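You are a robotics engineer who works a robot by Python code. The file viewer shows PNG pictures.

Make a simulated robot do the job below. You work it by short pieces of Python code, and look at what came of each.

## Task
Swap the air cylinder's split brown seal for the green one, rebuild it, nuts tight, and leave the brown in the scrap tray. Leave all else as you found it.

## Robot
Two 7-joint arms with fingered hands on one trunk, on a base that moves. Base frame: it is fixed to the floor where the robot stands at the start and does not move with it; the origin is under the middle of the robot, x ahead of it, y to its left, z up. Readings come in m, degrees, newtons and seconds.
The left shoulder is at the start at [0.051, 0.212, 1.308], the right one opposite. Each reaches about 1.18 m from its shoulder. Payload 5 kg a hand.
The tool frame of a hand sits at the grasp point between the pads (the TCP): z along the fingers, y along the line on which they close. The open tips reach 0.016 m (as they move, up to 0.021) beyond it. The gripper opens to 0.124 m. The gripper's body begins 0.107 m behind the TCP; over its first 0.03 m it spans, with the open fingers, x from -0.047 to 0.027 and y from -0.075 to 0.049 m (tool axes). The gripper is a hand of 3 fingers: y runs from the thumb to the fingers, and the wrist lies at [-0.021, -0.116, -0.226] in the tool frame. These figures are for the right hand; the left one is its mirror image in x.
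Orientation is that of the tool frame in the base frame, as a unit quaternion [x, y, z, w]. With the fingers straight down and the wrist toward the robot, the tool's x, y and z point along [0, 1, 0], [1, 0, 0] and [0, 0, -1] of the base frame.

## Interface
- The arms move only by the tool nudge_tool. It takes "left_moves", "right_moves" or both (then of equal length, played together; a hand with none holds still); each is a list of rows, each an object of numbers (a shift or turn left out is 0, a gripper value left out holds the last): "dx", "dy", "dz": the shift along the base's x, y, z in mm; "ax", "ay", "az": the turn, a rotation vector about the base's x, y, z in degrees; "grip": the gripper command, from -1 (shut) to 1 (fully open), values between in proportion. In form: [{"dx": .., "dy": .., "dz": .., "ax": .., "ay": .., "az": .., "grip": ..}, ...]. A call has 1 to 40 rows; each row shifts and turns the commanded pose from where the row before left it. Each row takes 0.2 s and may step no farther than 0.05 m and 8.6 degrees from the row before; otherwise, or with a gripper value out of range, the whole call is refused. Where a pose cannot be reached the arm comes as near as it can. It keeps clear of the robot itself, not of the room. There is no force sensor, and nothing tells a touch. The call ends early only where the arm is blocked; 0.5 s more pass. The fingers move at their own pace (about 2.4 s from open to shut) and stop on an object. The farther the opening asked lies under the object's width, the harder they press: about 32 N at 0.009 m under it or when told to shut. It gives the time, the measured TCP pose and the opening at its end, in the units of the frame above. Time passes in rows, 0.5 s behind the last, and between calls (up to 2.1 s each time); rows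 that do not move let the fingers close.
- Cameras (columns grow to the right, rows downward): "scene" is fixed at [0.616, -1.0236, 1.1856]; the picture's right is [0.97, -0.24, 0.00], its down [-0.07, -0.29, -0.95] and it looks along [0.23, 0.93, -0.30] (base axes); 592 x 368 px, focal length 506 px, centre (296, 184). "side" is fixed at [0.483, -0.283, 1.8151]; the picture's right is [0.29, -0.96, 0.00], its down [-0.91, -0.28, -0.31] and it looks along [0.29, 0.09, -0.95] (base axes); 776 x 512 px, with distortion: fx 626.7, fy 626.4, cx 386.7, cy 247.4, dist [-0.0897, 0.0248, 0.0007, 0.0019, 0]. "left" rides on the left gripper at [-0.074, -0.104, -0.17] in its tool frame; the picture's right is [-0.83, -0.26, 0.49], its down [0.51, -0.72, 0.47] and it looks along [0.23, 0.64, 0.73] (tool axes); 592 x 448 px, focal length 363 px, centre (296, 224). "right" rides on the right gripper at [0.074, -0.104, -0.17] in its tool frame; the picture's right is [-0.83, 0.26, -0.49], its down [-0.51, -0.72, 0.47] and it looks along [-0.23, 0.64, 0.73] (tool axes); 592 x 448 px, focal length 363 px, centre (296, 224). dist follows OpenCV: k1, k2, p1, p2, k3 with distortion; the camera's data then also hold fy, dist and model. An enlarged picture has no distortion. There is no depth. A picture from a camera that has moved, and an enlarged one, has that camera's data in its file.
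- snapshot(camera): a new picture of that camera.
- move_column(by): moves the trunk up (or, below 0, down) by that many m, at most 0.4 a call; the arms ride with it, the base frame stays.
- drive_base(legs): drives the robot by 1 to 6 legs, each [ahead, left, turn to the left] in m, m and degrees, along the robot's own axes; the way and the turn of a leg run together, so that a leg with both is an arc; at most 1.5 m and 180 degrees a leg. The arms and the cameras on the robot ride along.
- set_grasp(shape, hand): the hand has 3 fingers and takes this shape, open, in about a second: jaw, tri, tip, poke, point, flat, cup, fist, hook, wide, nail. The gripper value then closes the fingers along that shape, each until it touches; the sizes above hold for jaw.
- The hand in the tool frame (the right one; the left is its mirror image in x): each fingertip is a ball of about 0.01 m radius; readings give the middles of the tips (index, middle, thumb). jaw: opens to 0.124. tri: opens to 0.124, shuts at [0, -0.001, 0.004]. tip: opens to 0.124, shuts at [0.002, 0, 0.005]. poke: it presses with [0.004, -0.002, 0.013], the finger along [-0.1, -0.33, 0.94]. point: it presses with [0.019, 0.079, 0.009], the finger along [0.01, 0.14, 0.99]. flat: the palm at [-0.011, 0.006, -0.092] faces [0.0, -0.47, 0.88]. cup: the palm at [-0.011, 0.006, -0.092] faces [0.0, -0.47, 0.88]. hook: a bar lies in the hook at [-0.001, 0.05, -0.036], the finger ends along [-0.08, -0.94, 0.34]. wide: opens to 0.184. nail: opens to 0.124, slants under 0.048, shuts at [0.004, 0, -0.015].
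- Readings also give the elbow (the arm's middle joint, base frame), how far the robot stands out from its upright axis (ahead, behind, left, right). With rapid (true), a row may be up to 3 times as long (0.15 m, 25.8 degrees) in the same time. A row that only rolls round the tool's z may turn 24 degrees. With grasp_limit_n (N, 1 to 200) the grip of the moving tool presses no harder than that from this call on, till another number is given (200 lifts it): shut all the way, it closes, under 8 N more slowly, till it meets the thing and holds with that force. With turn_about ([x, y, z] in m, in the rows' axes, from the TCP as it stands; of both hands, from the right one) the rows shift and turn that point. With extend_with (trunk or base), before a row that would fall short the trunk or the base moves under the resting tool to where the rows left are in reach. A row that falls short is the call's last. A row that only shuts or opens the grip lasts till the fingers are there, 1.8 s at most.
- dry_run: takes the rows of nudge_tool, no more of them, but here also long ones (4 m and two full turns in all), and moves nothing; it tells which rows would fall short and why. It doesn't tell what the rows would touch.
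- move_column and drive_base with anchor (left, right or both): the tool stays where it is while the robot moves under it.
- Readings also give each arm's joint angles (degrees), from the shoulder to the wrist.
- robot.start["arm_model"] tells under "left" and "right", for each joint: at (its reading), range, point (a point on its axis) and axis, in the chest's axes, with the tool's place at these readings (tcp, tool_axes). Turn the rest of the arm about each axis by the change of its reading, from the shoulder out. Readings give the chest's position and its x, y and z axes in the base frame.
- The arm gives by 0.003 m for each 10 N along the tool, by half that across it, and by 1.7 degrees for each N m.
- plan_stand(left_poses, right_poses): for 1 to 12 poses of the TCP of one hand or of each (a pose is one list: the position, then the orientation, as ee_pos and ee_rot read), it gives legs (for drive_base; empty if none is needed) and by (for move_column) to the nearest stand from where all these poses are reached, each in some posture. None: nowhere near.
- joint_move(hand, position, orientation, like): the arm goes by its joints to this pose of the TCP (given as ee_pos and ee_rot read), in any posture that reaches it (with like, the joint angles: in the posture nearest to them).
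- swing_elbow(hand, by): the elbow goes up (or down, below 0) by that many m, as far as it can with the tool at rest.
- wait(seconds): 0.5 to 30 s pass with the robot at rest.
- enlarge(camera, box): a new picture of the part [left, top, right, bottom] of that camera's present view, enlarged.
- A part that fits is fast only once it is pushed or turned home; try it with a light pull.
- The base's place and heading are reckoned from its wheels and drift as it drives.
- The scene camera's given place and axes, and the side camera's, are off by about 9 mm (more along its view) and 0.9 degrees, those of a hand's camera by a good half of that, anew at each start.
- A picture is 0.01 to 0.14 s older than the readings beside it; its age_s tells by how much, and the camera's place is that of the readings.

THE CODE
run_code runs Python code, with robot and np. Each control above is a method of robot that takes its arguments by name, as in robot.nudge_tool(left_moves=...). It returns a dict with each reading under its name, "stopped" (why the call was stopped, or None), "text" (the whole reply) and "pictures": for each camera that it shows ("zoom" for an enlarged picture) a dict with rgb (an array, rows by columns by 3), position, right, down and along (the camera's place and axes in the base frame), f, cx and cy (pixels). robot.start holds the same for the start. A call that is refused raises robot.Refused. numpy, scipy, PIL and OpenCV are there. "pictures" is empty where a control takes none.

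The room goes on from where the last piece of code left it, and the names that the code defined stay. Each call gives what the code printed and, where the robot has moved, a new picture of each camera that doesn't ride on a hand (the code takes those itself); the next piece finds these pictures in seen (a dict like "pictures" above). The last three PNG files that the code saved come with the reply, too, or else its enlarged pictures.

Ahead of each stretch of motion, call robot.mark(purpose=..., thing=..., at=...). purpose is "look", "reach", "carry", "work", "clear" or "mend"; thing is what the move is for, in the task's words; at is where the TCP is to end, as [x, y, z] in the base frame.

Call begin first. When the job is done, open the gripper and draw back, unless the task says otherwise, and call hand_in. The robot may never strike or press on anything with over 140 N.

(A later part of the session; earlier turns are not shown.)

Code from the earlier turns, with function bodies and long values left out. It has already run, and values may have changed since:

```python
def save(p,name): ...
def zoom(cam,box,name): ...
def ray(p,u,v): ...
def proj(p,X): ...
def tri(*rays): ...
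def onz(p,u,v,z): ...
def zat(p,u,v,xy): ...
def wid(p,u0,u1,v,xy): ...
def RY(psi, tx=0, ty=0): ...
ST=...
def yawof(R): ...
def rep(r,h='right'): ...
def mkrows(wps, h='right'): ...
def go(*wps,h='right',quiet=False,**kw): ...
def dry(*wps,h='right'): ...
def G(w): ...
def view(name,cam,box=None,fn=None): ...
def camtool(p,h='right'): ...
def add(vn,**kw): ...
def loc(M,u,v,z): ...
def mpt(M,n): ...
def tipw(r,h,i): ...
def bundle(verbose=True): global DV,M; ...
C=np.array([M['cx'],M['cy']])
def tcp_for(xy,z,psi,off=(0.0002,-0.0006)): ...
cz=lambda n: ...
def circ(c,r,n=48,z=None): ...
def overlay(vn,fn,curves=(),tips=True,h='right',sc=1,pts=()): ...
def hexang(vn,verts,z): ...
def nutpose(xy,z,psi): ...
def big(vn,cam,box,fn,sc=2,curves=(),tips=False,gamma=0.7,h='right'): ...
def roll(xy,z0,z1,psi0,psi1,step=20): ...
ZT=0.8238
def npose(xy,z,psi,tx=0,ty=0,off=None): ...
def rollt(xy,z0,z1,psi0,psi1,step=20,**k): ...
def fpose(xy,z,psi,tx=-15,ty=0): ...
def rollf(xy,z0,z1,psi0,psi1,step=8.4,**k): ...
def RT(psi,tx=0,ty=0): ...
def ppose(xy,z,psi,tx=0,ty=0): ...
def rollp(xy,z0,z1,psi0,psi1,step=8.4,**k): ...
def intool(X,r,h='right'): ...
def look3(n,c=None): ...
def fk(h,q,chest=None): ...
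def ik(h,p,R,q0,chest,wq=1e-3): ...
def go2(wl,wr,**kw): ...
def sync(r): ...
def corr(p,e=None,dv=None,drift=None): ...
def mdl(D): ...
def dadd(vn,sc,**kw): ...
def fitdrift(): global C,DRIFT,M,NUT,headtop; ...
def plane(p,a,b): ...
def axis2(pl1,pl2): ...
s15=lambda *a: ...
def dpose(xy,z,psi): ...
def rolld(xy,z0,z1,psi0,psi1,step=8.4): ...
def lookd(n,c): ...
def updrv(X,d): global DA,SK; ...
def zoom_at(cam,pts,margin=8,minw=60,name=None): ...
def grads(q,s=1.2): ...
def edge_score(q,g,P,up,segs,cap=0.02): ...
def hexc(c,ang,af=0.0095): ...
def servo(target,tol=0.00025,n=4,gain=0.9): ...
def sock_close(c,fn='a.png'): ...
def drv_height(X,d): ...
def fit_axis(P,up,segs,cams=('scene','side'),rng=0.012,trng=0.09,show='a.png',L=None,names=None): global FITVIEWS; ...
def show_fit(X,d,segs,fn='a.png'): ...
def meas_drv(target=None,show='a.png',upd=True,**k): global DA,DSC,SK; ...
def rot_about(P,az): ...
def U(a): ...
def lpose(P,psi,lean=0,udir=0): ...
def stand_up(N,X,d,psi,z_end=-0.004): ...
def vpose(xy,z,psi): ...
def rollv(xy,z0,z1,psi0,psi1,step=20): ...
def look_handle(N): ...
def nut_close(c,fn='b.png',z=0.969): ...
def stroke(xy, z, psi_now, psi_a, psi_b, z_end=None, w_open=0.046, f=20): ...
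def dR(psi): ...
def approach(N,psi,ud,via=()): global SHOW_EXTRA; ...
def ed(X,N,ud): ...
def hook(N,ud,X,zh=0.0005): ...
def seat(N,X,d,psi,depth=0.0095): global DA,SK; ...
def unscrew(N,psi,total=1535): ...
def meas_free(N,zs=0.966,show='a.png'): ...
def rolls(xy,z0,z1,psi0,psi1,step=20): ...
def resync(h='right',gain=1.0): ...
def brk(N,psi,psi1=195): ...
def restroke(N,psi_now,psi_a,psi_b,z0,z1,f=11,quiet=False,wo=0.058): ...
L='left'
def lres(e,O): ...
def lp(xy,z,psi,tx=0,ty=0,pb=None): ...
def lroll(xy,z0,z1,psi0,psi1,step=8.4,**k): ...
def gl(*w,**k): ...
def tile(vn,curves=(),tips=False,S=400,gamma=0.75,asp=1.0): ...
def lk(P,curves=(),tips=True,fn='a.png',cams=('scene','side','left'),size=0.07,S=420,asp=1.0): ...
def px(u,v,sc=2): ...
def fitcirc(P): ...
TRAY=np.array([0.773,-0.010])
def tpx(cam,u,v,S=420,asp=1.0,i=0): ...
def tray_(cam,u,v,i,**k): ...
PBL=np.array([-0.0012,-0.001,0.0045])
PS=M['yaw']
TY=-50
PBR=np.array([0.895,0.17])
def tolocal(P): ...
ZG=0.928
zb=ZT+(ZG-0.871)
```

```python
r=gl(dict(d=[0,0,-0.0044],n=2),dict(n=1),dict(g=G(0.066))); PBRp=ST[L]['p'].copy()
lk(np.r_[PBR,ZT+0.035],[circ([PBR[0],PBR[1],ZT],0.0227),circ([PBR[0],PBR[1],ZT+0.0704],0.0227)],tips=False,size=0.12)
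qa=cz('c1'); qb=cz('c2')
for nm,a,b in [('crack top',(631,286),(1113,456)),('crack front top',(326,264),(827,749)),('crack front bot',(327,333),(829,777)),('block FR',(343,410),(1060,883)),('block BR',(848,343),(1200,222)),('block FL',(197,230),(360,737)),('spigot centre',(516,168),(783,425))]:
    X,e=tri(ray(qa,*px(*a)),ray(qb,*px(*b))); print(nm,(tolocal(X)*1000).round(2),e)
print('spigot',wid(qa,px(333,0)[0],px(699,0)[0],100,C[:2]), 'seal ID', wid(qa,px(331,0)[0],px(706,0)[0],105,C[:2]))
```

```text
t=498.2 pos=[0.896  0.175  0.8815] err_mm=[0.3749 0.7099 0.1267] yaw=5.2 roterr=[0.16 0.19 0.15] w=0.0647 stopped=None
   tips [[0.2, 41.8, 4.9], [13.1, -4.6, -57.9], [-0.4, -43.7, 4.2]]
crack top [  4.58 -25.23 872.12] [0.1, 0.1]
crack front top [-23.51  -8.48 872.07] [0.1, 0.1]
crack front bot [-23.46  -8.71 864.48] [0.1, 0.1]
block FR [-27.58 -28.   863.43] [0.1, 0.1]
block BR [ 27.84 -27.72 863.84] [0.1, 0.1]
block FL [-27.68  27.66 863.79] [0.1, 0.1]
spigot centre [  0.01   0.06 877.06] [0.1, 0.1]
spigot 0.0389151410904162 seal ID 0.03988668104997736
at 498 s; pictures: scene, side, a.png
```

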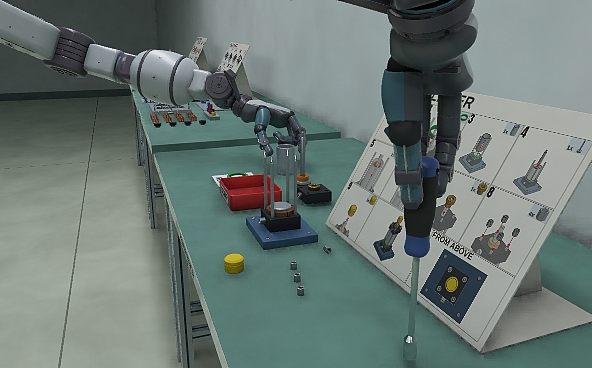

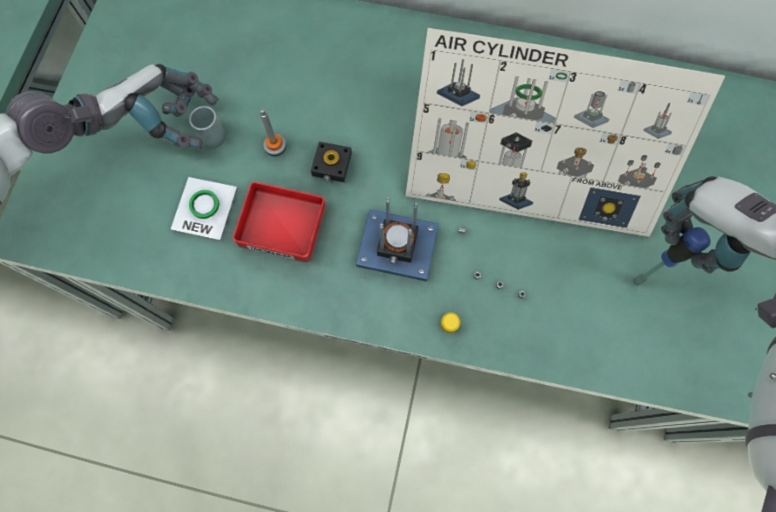

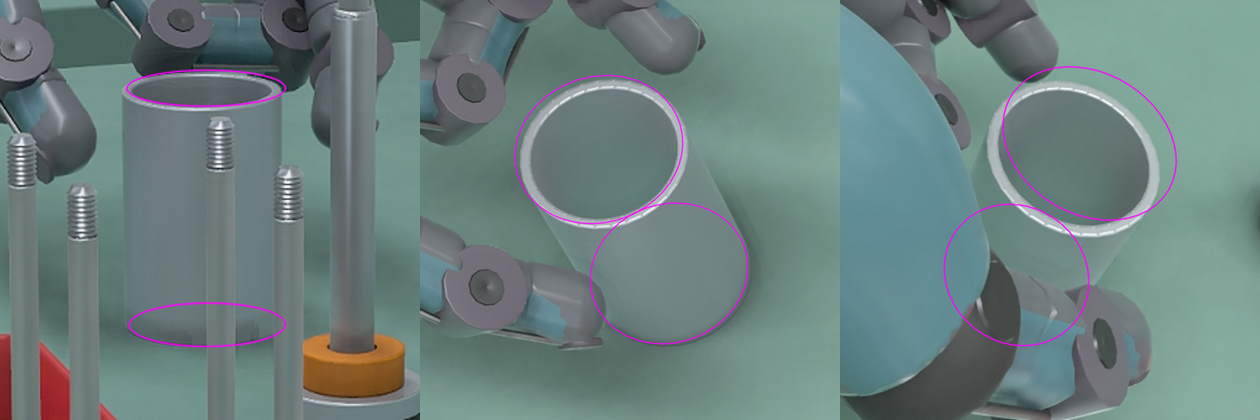

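```python
ZS=0.8727; CS=np.array([C[0],C[1]-0.0005])
robot.mark(purpose='reach',thing='brown seal',at=lp(CS,ZS,PS,0,TY)['p'].tolist())
r=gl(dict(d=[0,0,0.04],n=2),dict(**lp([0.865,0.12],0.99,PS,0,TY),g=G(0.068)),dict(**lp([0.805,-0.16],1.005,PS,0,TY)),dict(**lp(CS,0.995,PS,0,TY),n=2),dict(**lp(CS,ZS+0.012,PS,0,TY),v=22),dict(**lp(CS,ZS+0.001,PS,0,TY),n=2))
lk(np.array([C[0],C[1],ZS]),[circ([C[0],C[1],0.8721],0.0253),np.array([loc(M,-0.05,0,0.8721),loc(M,0.05,0,0.8721)])],tips=True,size=0.115)
```

```text
t=503.4 pos=[ 0.7974 -0.2033  0.8752] err_mm=[-0.0616 -0.3688 -0.4733] yaw=5.0 roterr=[ 0.09  0.19 -0.04] w=0.0672 stopped=None
   tips [[0.6, 43.2, 4.4], [13.1, -4.6, -57.9], [-0.5, -44.7, 4.3]]
at 503 s; pictures: scene, side, a.png
```

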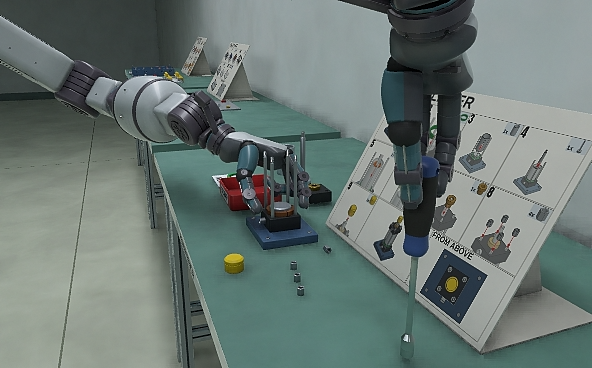

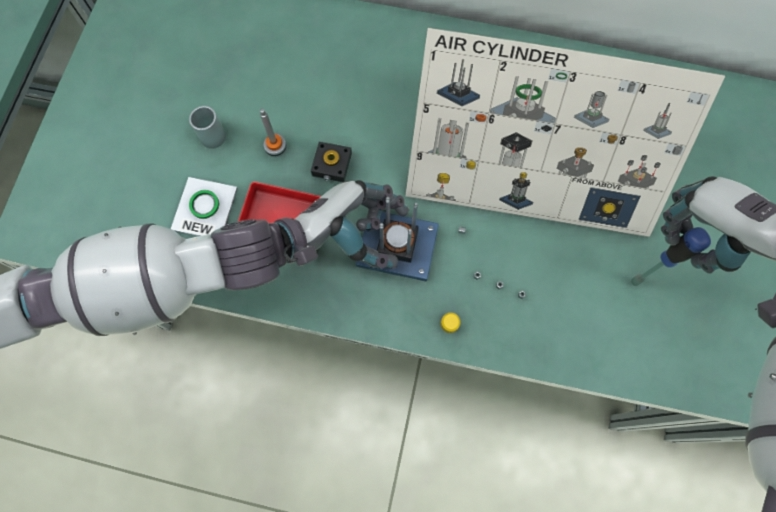

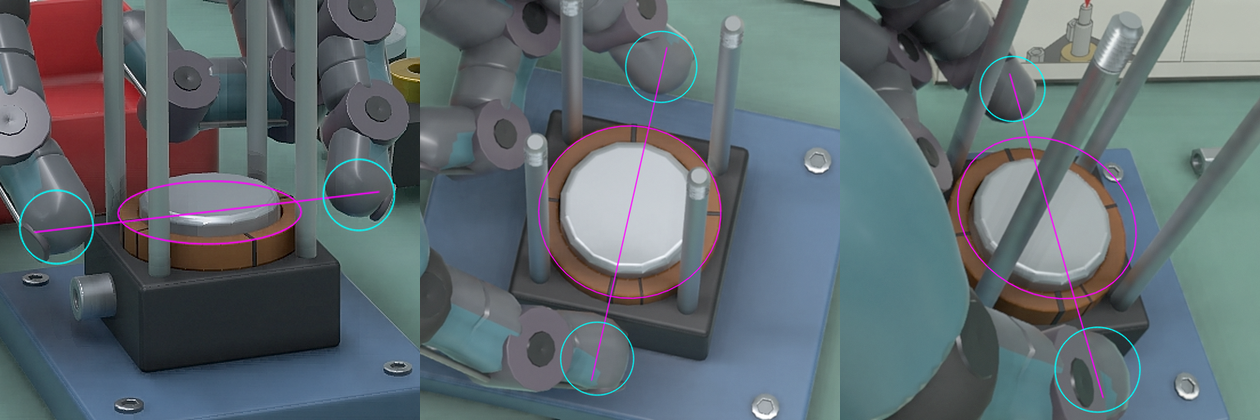

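```python
robot.mark(purpose='carry',thing='brown seal',at=lp(TRAY,0.845,PS,0,TY)['p'].tolist())
r=gl(dict(d=[0,0,-0.0022]),dict(g=-1),dict(d=[0,0,0.002],n=2),dict(d=[0,0,0.016],n=4),grasp_limit_n=8)
lk(np.array([C[0],C[1],ZS+0.012]),[],tips=False,size=0.10)
```

```text
t=506.6 pos=[ 0.7986 -0.2037  0.892 ] err_mm=[ 1.1384 -0.7688  0.5267] yaw=5.2 roterr=[0.16 0.19 0.15] w=0.0443 stopped=None
   tips [[-1.1, 31.6, 5.9], [13.4, -2.6, -71.4], [0.3, -35.3, 3.9]]
at 507 s; pictures: scene, side, a.png
```

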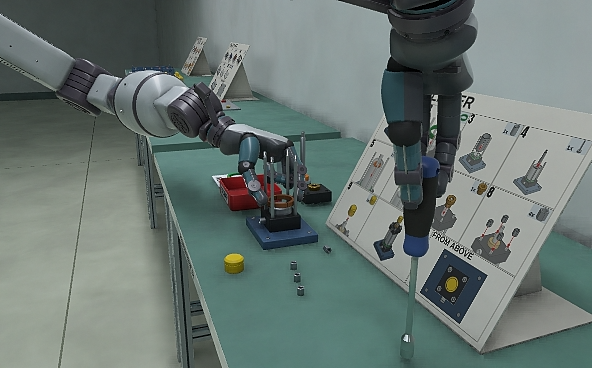

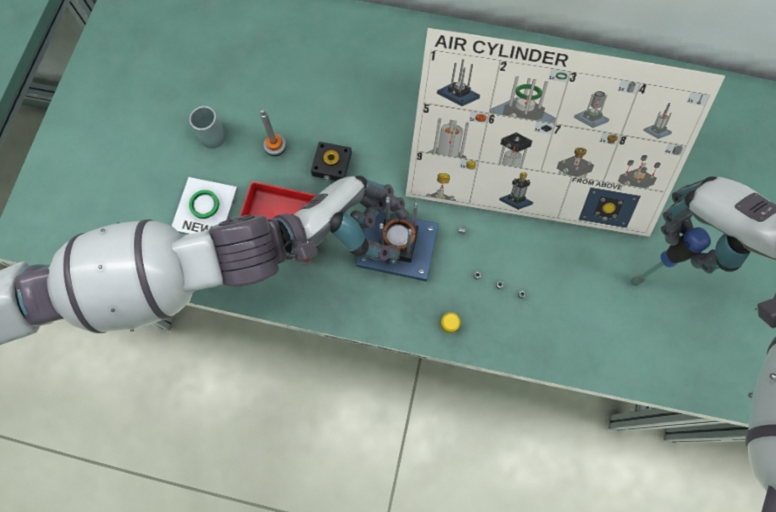

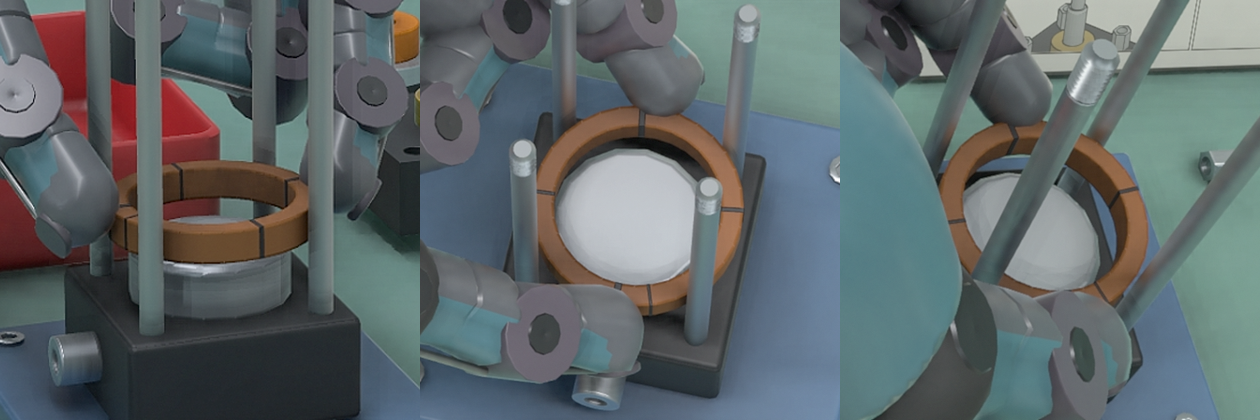

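```python
X,e=tri(tray_('scene',262,225,0),tray_('side',743,210,1)); print(tolocal(X)*1000,e)
cs=onz(cz('k_side'),*tpx('side',641,203,i=1),X[2]); print(tolocal(cs)*1000)
dxy=np.clip(C[:2]-cs[:2],-0.002,0.002)
r=gl(dict(d=np.r_[dxy,0.006]),dict(d=[0,0,0.098],v=16))
lk(np.array([C[0],C[1],0.985]),[],tips=False,size=0.10)
```

```text
[  4.4617 -26.6456 889.2761] [0.1, 0.1]
[  0.835   -2.4141 889.2761]
t=508.7 pos=[ 0.7963 -0.2015  0.9964] err_mm=[-0.1176 -0.5688  0.9267] yaw=5.3 roterr=[0.17 0.05 0.21] w=0.0357 stopped=None
   tips [[-2.3, 22.5, 4.8], [13.4, -2.6, -71.4], [-1.2, -23.2, 2.0]]
at 510 s; pictures: scene, side, a.png
```

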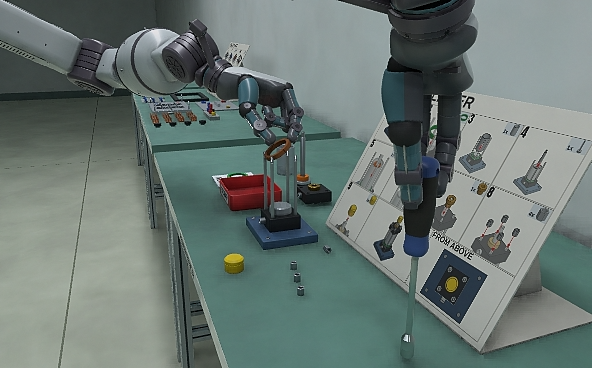

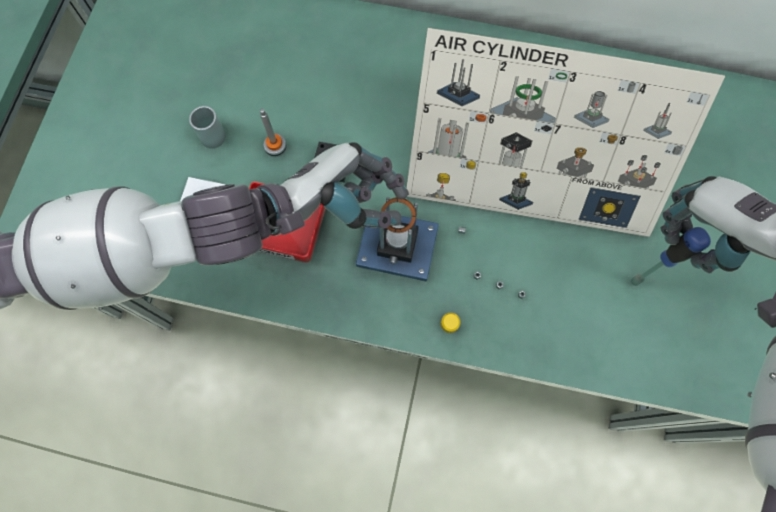

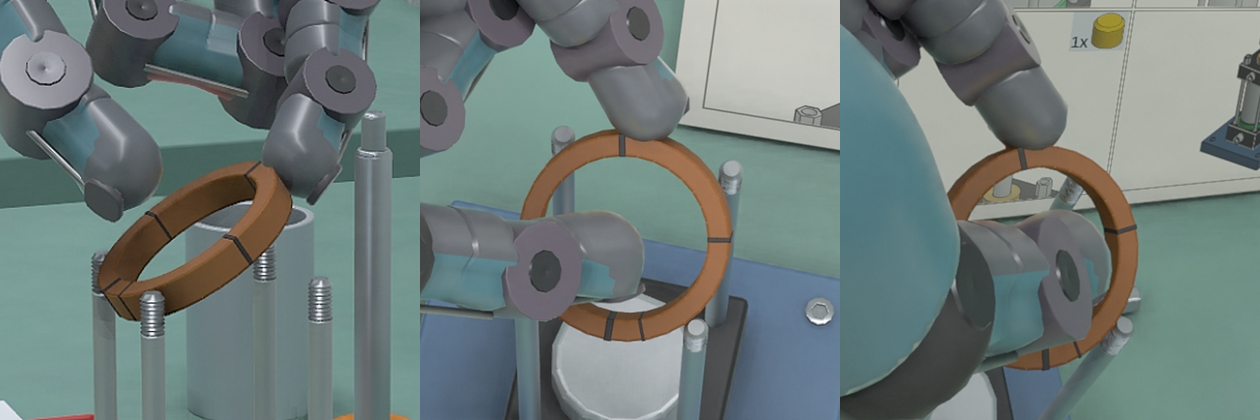

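```python
lk(np.array([C[0],C[1],0.975]),[],tips=False,size=0.13)
view('s','scene',fn='b.png')
```

```text
at 514 s; pictures: a.png, b.png
```

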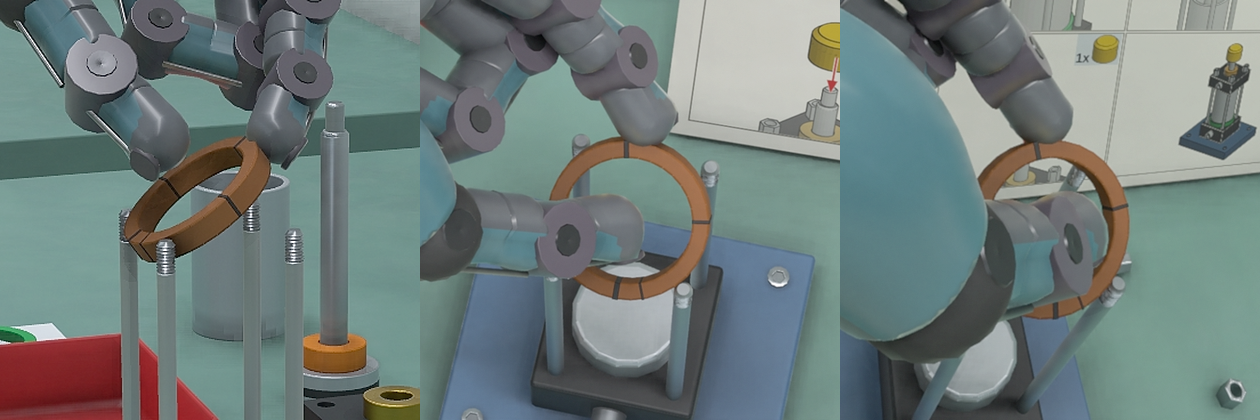

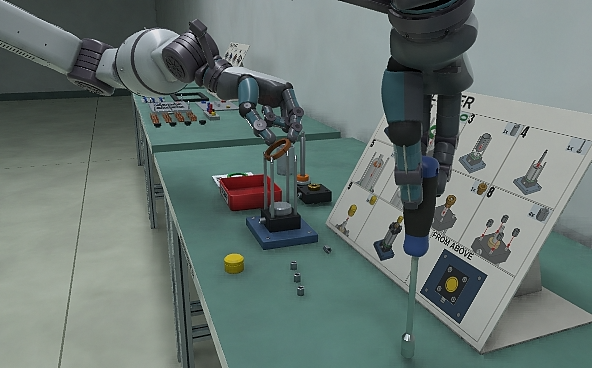

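```python
big('m1','scene',[240,115,320,165],'a.png',sc=2,gamma=0.7); big('m2','side',[360,185,435,240],'b.png',sc=2,gamma=0.7)
```

```text
at 517 s; pictures: a.png, b.png
```

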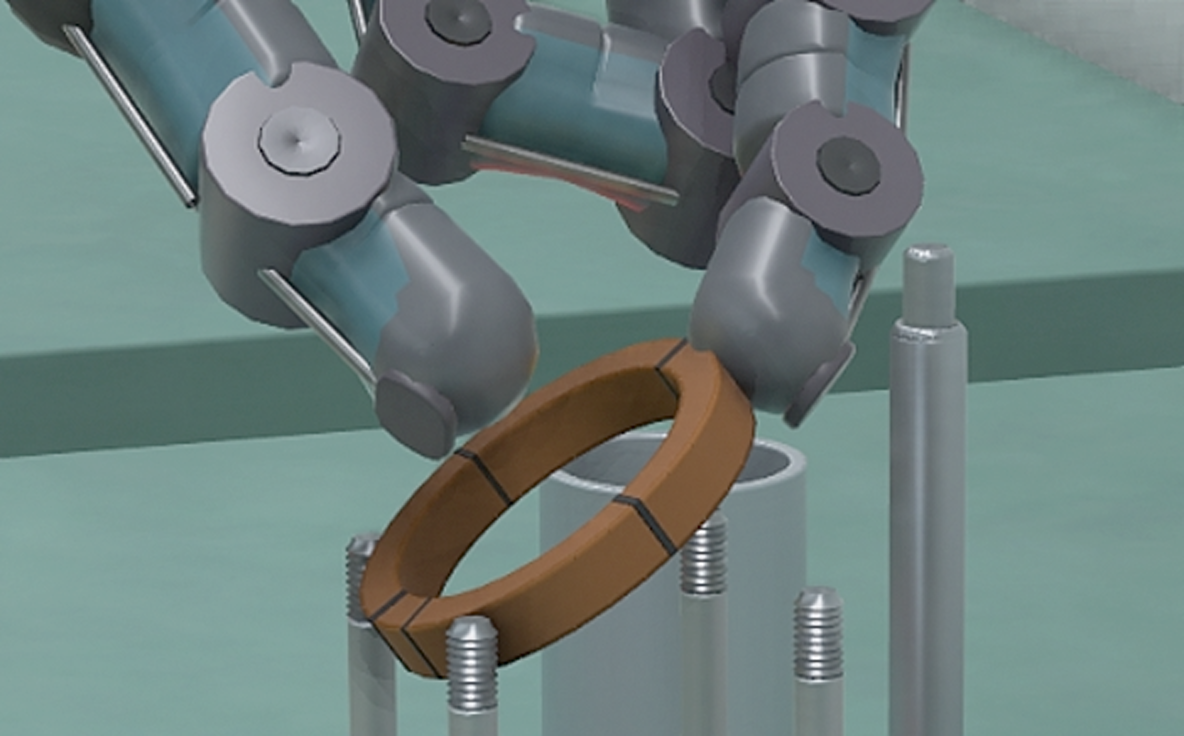

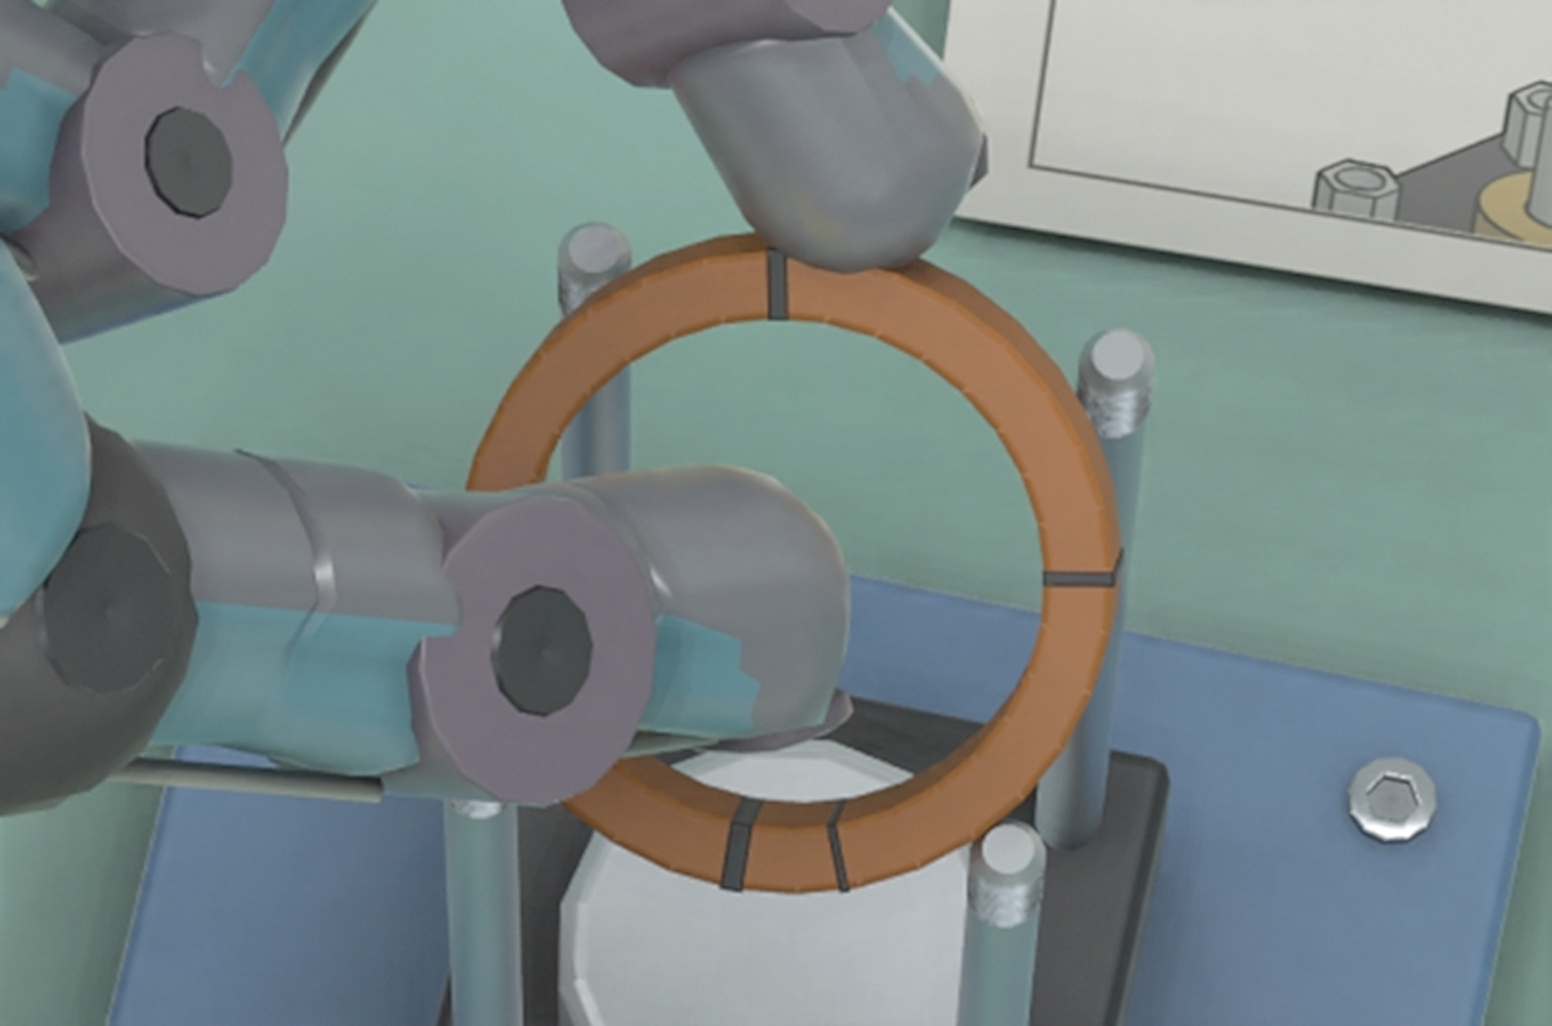

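```python
qa=cz('m1'); qb=cz('m2'); PT={}
for nm,a,b in [('back out',(686,341),(777,251)),('back in',(657,368),(777,319)),('right out',(636,500),(1114,579)),('right in',(615,498),(1044,579)),('front1 out',(371,622),(732,889)),('front2 out',(403,630),(845,890)),('index',(765,335),(858,160)),('thumb',(455,345),(725,595))]:
    X,e=tri(ray(qa,*px(*a)),ray(qb,*px(*b))); PT[nm]=tolocal(X); print(nm,(tolocal(X)*1000).round(1),e)
P=np.array([PT[k] for k in list(PT)[:6]]); n=np.linalg.svd(P-P.mean(0))[2][-1]; n*=np.sign(n[2]); print(n,np.degrees(np.arccos(n[2])))
print(tolocal(ST[L]['p']+ST[L]['R'].apply(PBL))*1000)
```

```text
back out [ 13.7   5.2 996.3] [0.2, 0.2]
back in [  9.5   4.2 993.5] [0.0, 0.0]
right out [ -2.4 -24.8 985.1] [0.1, 0.1]
right in [ -3.3 -19.5 984.3] [0.0, 0.0]
front1 out [-27.   -0.4 967. ] [0.0, 0.0]
front2 out [-25.6  -9.  968.1] [0.0, 0.0]
index [ 21.9   0.7 997.4] [0.2, 0.2]
thumb [-15.2   3.1 998.3] [0.2, 0.2]
[-0.5872  0.0078  0.8094] 35.95928146373266
[ -0.9081   1.586  993.5   ]
at 517 s; pictures: none, as the robot has not moved
```

```python
robot.mark(purpose='mend',thing='brown seal',at=lp(C,0.972,PS,0,TY)['p'].tolist())
r=gl(dict(d=-U(PS)*0.0015+[0,0,-0.002],n=3),dict(n=3))
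big('m1','scene',[240,115,320,165],'a.png',sc=2,gamma=0.7)
```

```text
t=518.3 pos=[ 0.7979 -0.2013  0.9951] err_mm=[ 2.9766 -0.2369  1.6267] yaw=5.4 roterr=[0.06 0.   0.32] w=0.0274 stopped=None
   tips [[-1.7, 22.6, 5.6], [12.7, -3.2, -66.1], [0.4, -21.4, 3.3]]
at 519 s; pictures: scene, side, a.png
```

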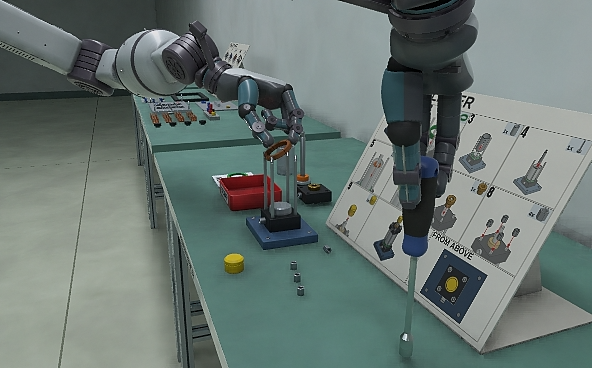

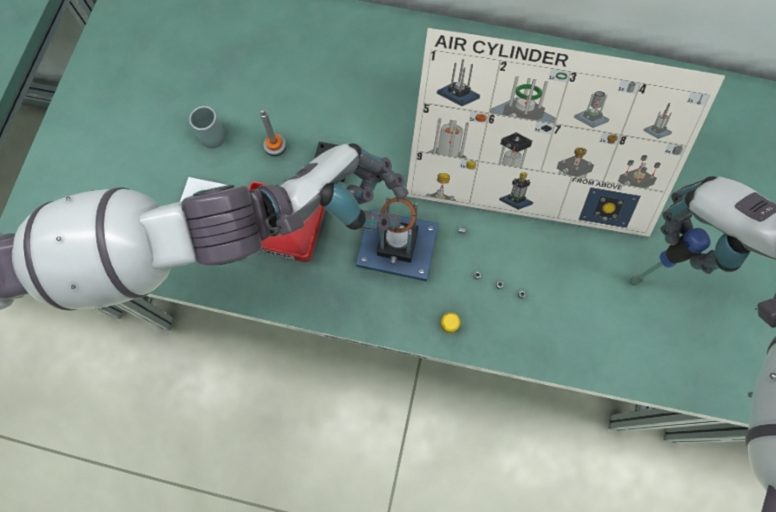

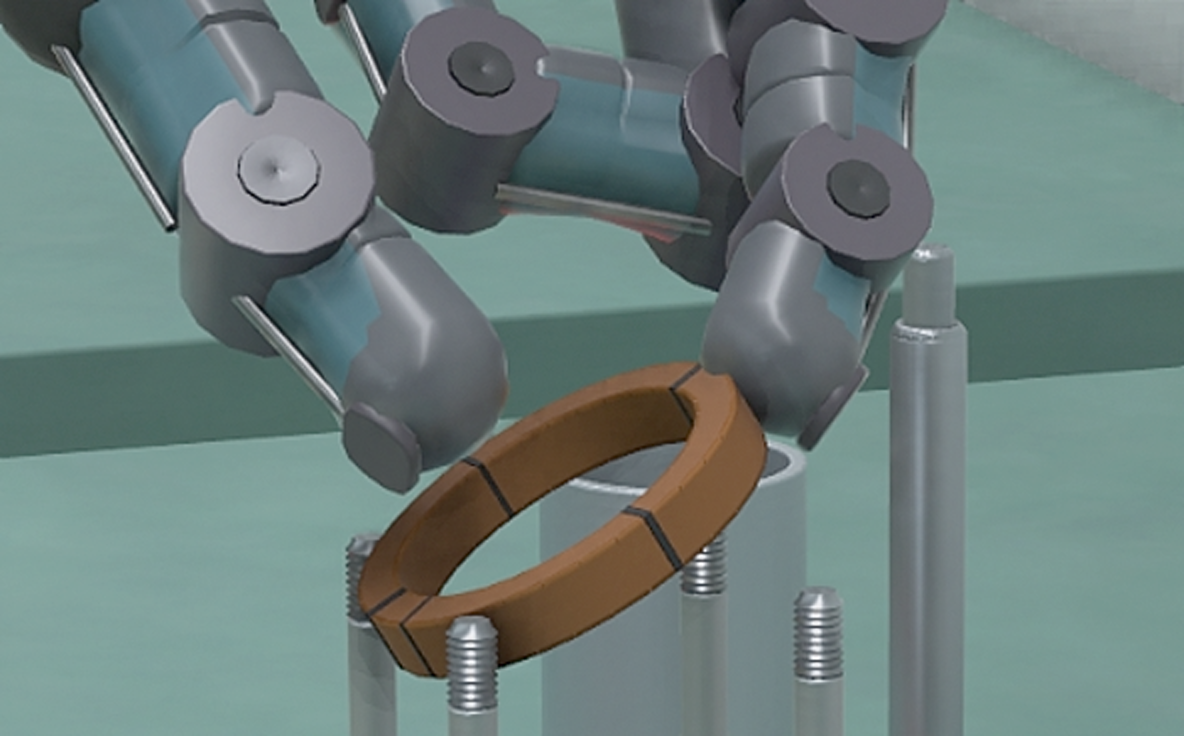

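```python
r=gl(dict(d=-U(PS)*0.0075+[0,0,-0.002],n=10),dict(d=-U(PS)*0.001+[0,0,-0.007],n=7),dict(n=2))
big('m1','scene',[240,115,320,165],'a.png',sc=2,gamma=0.7); lk(np.array([C[0],C[1],0.975]),[],tips=False,size=0.11,cams=('side','left'),fn='b.png')
```

```text
t=524.9 pos=[ 0.7922 -0.1987  0.9869] err_mm=[5.7437 3.1107 2.4267] yaw=5.5 roterr=[ 0.   -0.22  0.43] w=0.0294 stopped=None
   tips [[-0.6, 30.2, 6.0], [12.2, -3.1, -69.9], [-1.5, -18.1, 2.6]]
at 527 s; pictures: scene, side, a.png, b.png
```

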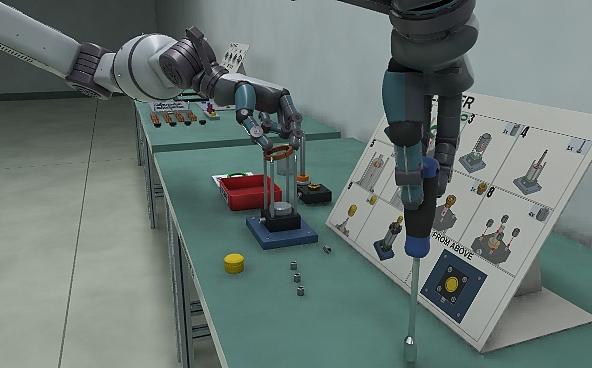

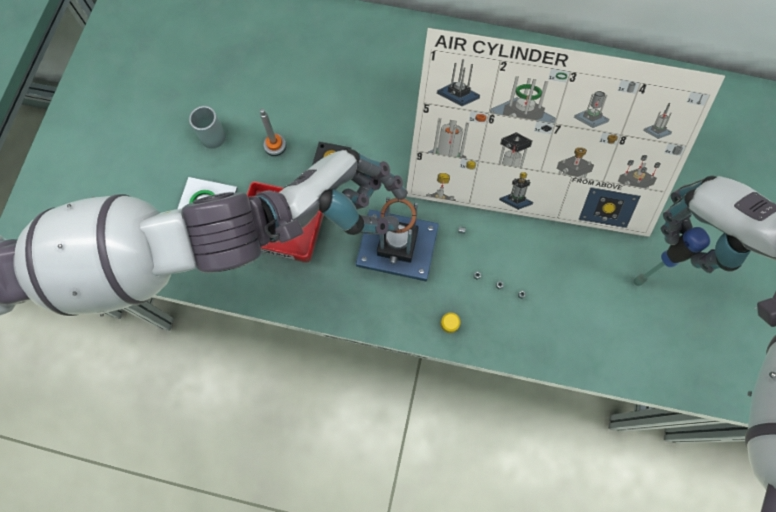

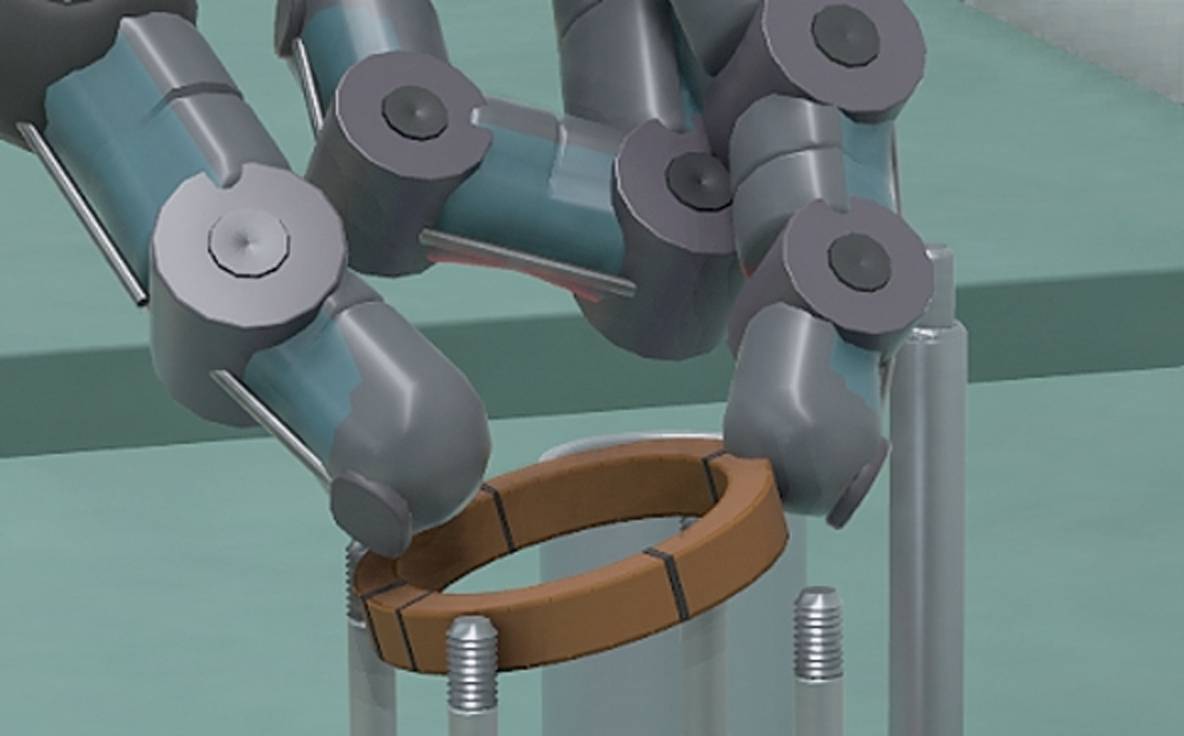

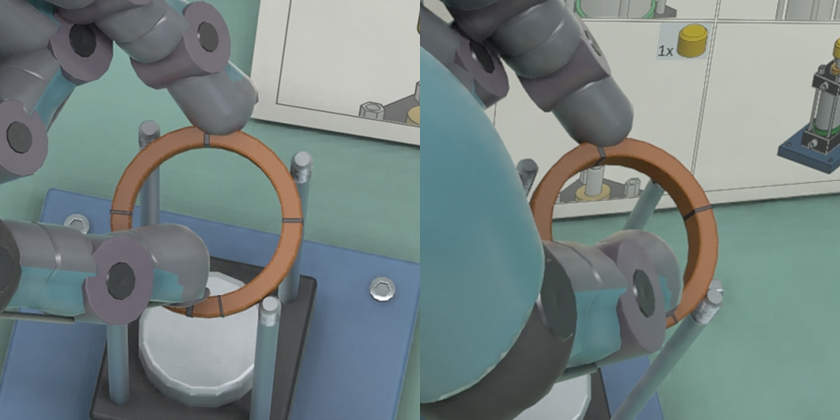

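```python
r=gl(dict(g=G(0.042)))
big('m1','scene',[240,115,320,165],'a.png',sc=2,gamma=0.7); lk(np.array([C[0],C[1],0.975]),[],tips=False,size=0.11,cams=('side','left'),fn='b.png')
```

```text
t=529.9 pos=[ 0.7882 -0.2008  0.9846] err_mm=[1.7437 1.0107 0.1267] yaw=5.2 roterr=[0.09 0.12 0.18] w=0.0461 stopped=None
   tips [[-1.1, 35.3, 5.0], [12.9, -4.4, -57.0], [0.8, -32.2, 3.6]]
at 530 s; pictures: scene, side, a.png, b.png
```

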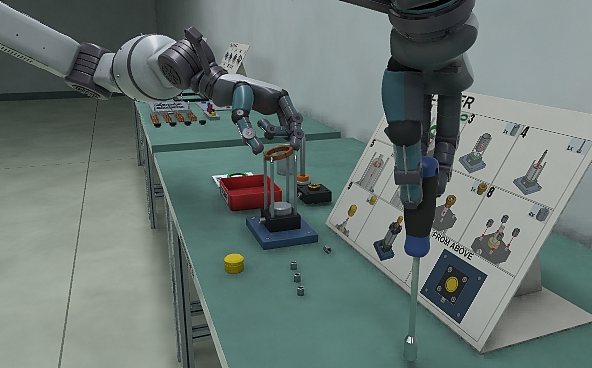

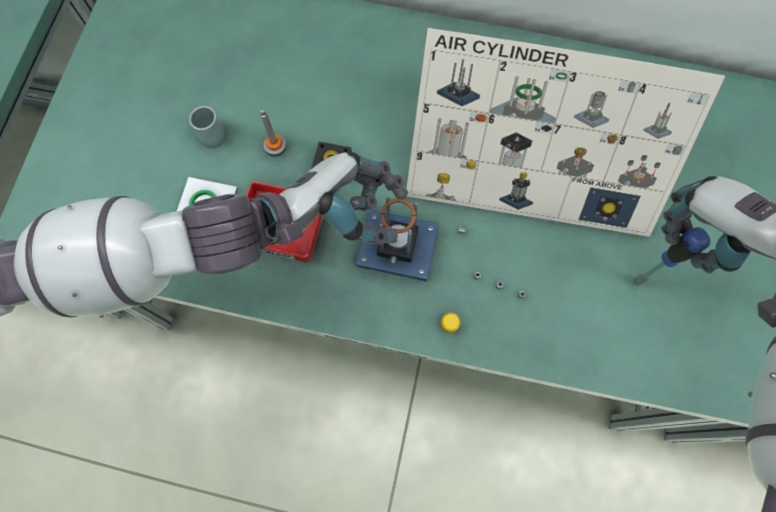

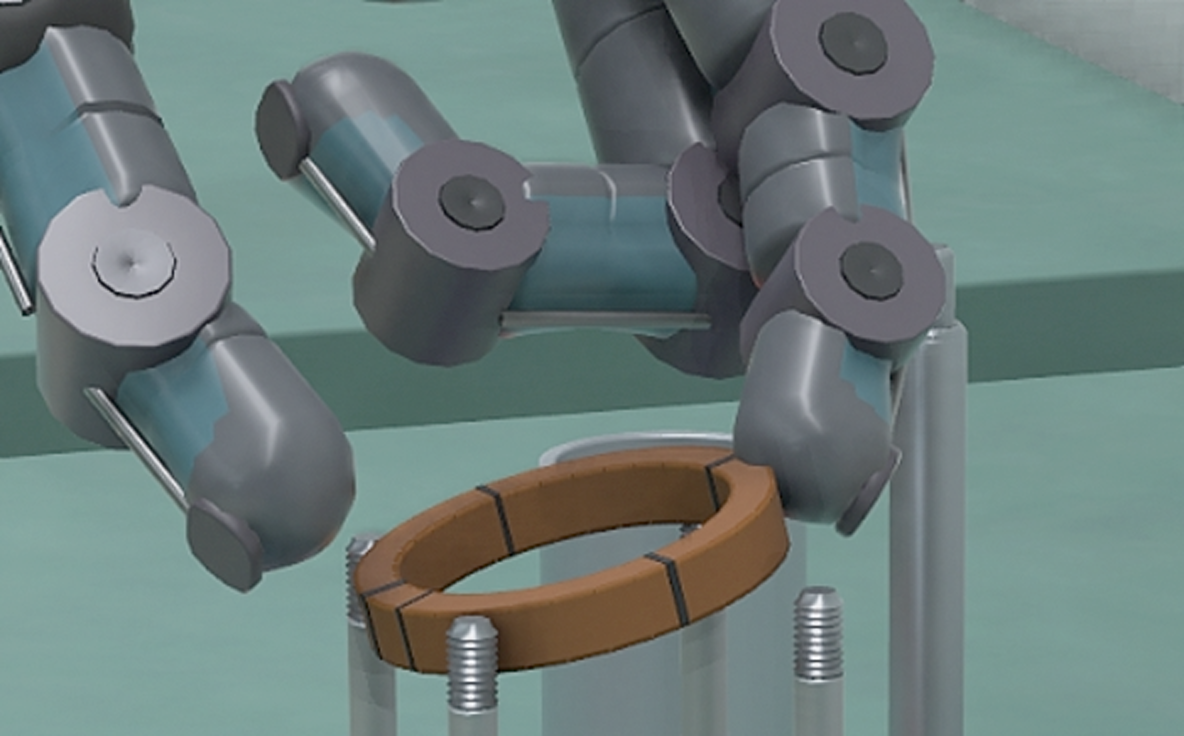

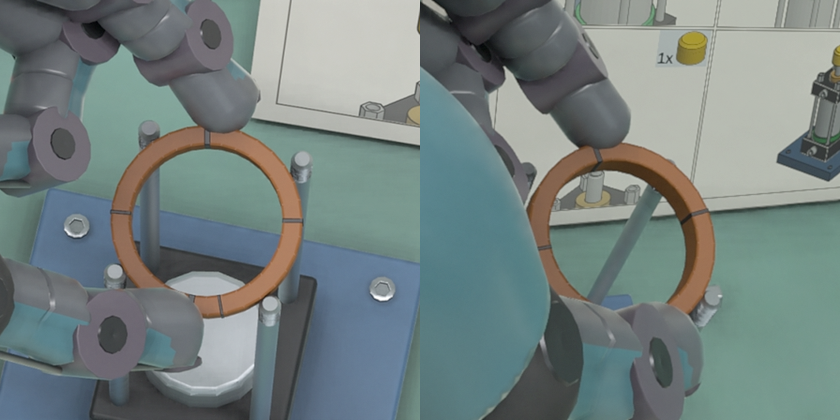

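```python
big('m2','side',[360,185,435,240],'b.png',sc=2,gamma=0.7); qa=cz('m1'); qb=cz('m2')
```

```text
at 530 s; pictures: b.png
```

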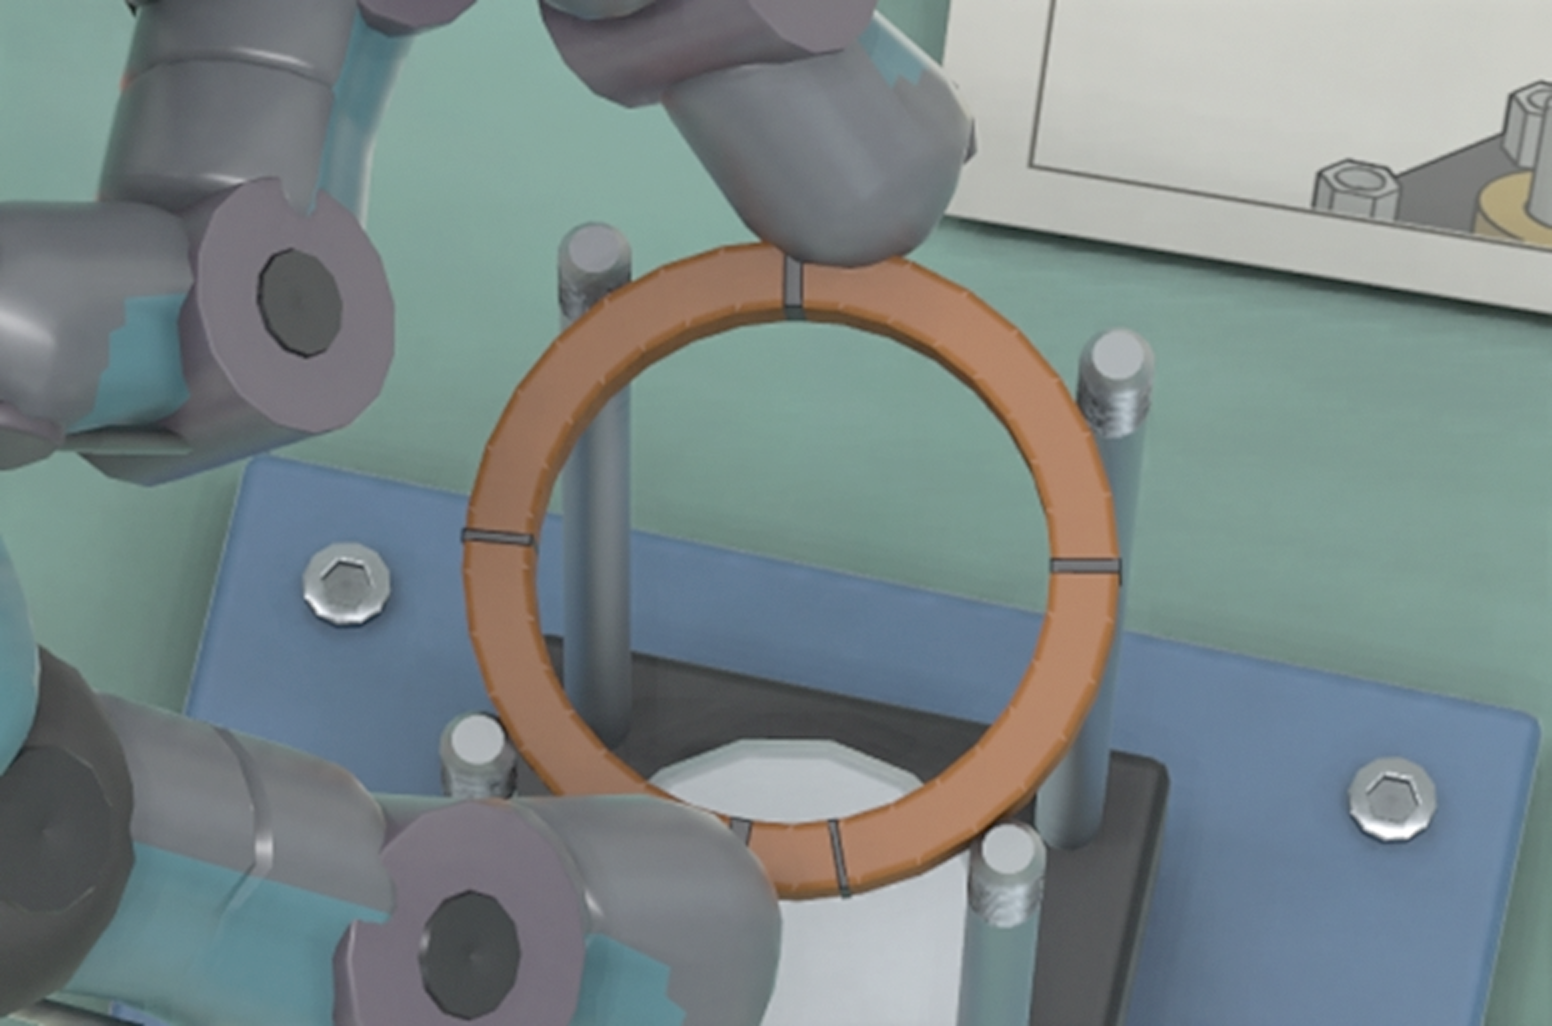

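```python
PT={}
for nm,a,b in [('back in',(709,467),(793,302)),('right out',(673,562),(1120,566)),('right in',(647,556),(1051,566)),('left out',(477,488),(463,535)),('front2 out',(398,609),(846,888)),('index',(812,442),(848,150)),('thumb',(265,482),(652,922))]:
    X,e=tri(ray(qa,*px(*a)),ray(qb,*px(*b))); PT[nm]=tolocal(X); print(nm,(tolocal(X)*1000).round(1),e)
P=np.array([PT[k] for k in list(PT)[:5]]); n=np.linalg.svd(P-P.mean(0))[2][-1]; n*=np.sign(n[2]); print(n,np.degrees(np.arccos(n[2])))
print(tolocal(ST[L]['p']+ST[L]['R'].apply(PBL))*1000)
```

```text
back in [ 16.    4.2 981.2] [0.1, 0.1]
right out [  1.8 -24.7 977.5] [0.2, 0.2]
right in [  0.6 -19.5 977.2] [0.0, 0.0]
left out [ -6.2  25.5 975.6] [0.1, 0.1]
front2 out [-26.2  -9.2 970.6] [0.0, 0.0]
index [ 28.3   2.5 983.7] [0.1, 0.1]
thumb [-37.4   4.  983.8] [0.8, 0.8]
[-0.2419 -0.0028  0.9703] 14.002176774987886
[-10.9081   1.586  982.5   ]
at 530 s; pictures: none, as the robot has not moved
```

```python
Uu=U(PS); Uv=U(PS+90)
r=gl(dict(d=-Uu*0.0016-Uv*0.0007+[0,0,-0.004],n=3),dict(d=-Uv*0.0007+[0,0,-0.0095],n=6),dict(d=Uu*0.008,n=5))
big('m1','scene',[240,120,320,170],'a.png',sc=2,gamma=0.7); lk(np.array([C[0],C[1],0.97]),[],tips=False,size=0.11,cams=('side','left'),fn='b.png')
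```

```text
t=533.0 pos=[ 0.7944 -0.2024  0.9722] err_mm=[1.4453 0.2424 1.2267] yaw=5.2 roterr=[0.16 0.19 0.15] w=0.046 stopped=None
   tips [[0.0, 32.8, 5.2], [11.8, -4.9, -67.8], [0.8, -32.2, 3.6]]
at 533 s; pictures: scene, side, a.png, b.png
```

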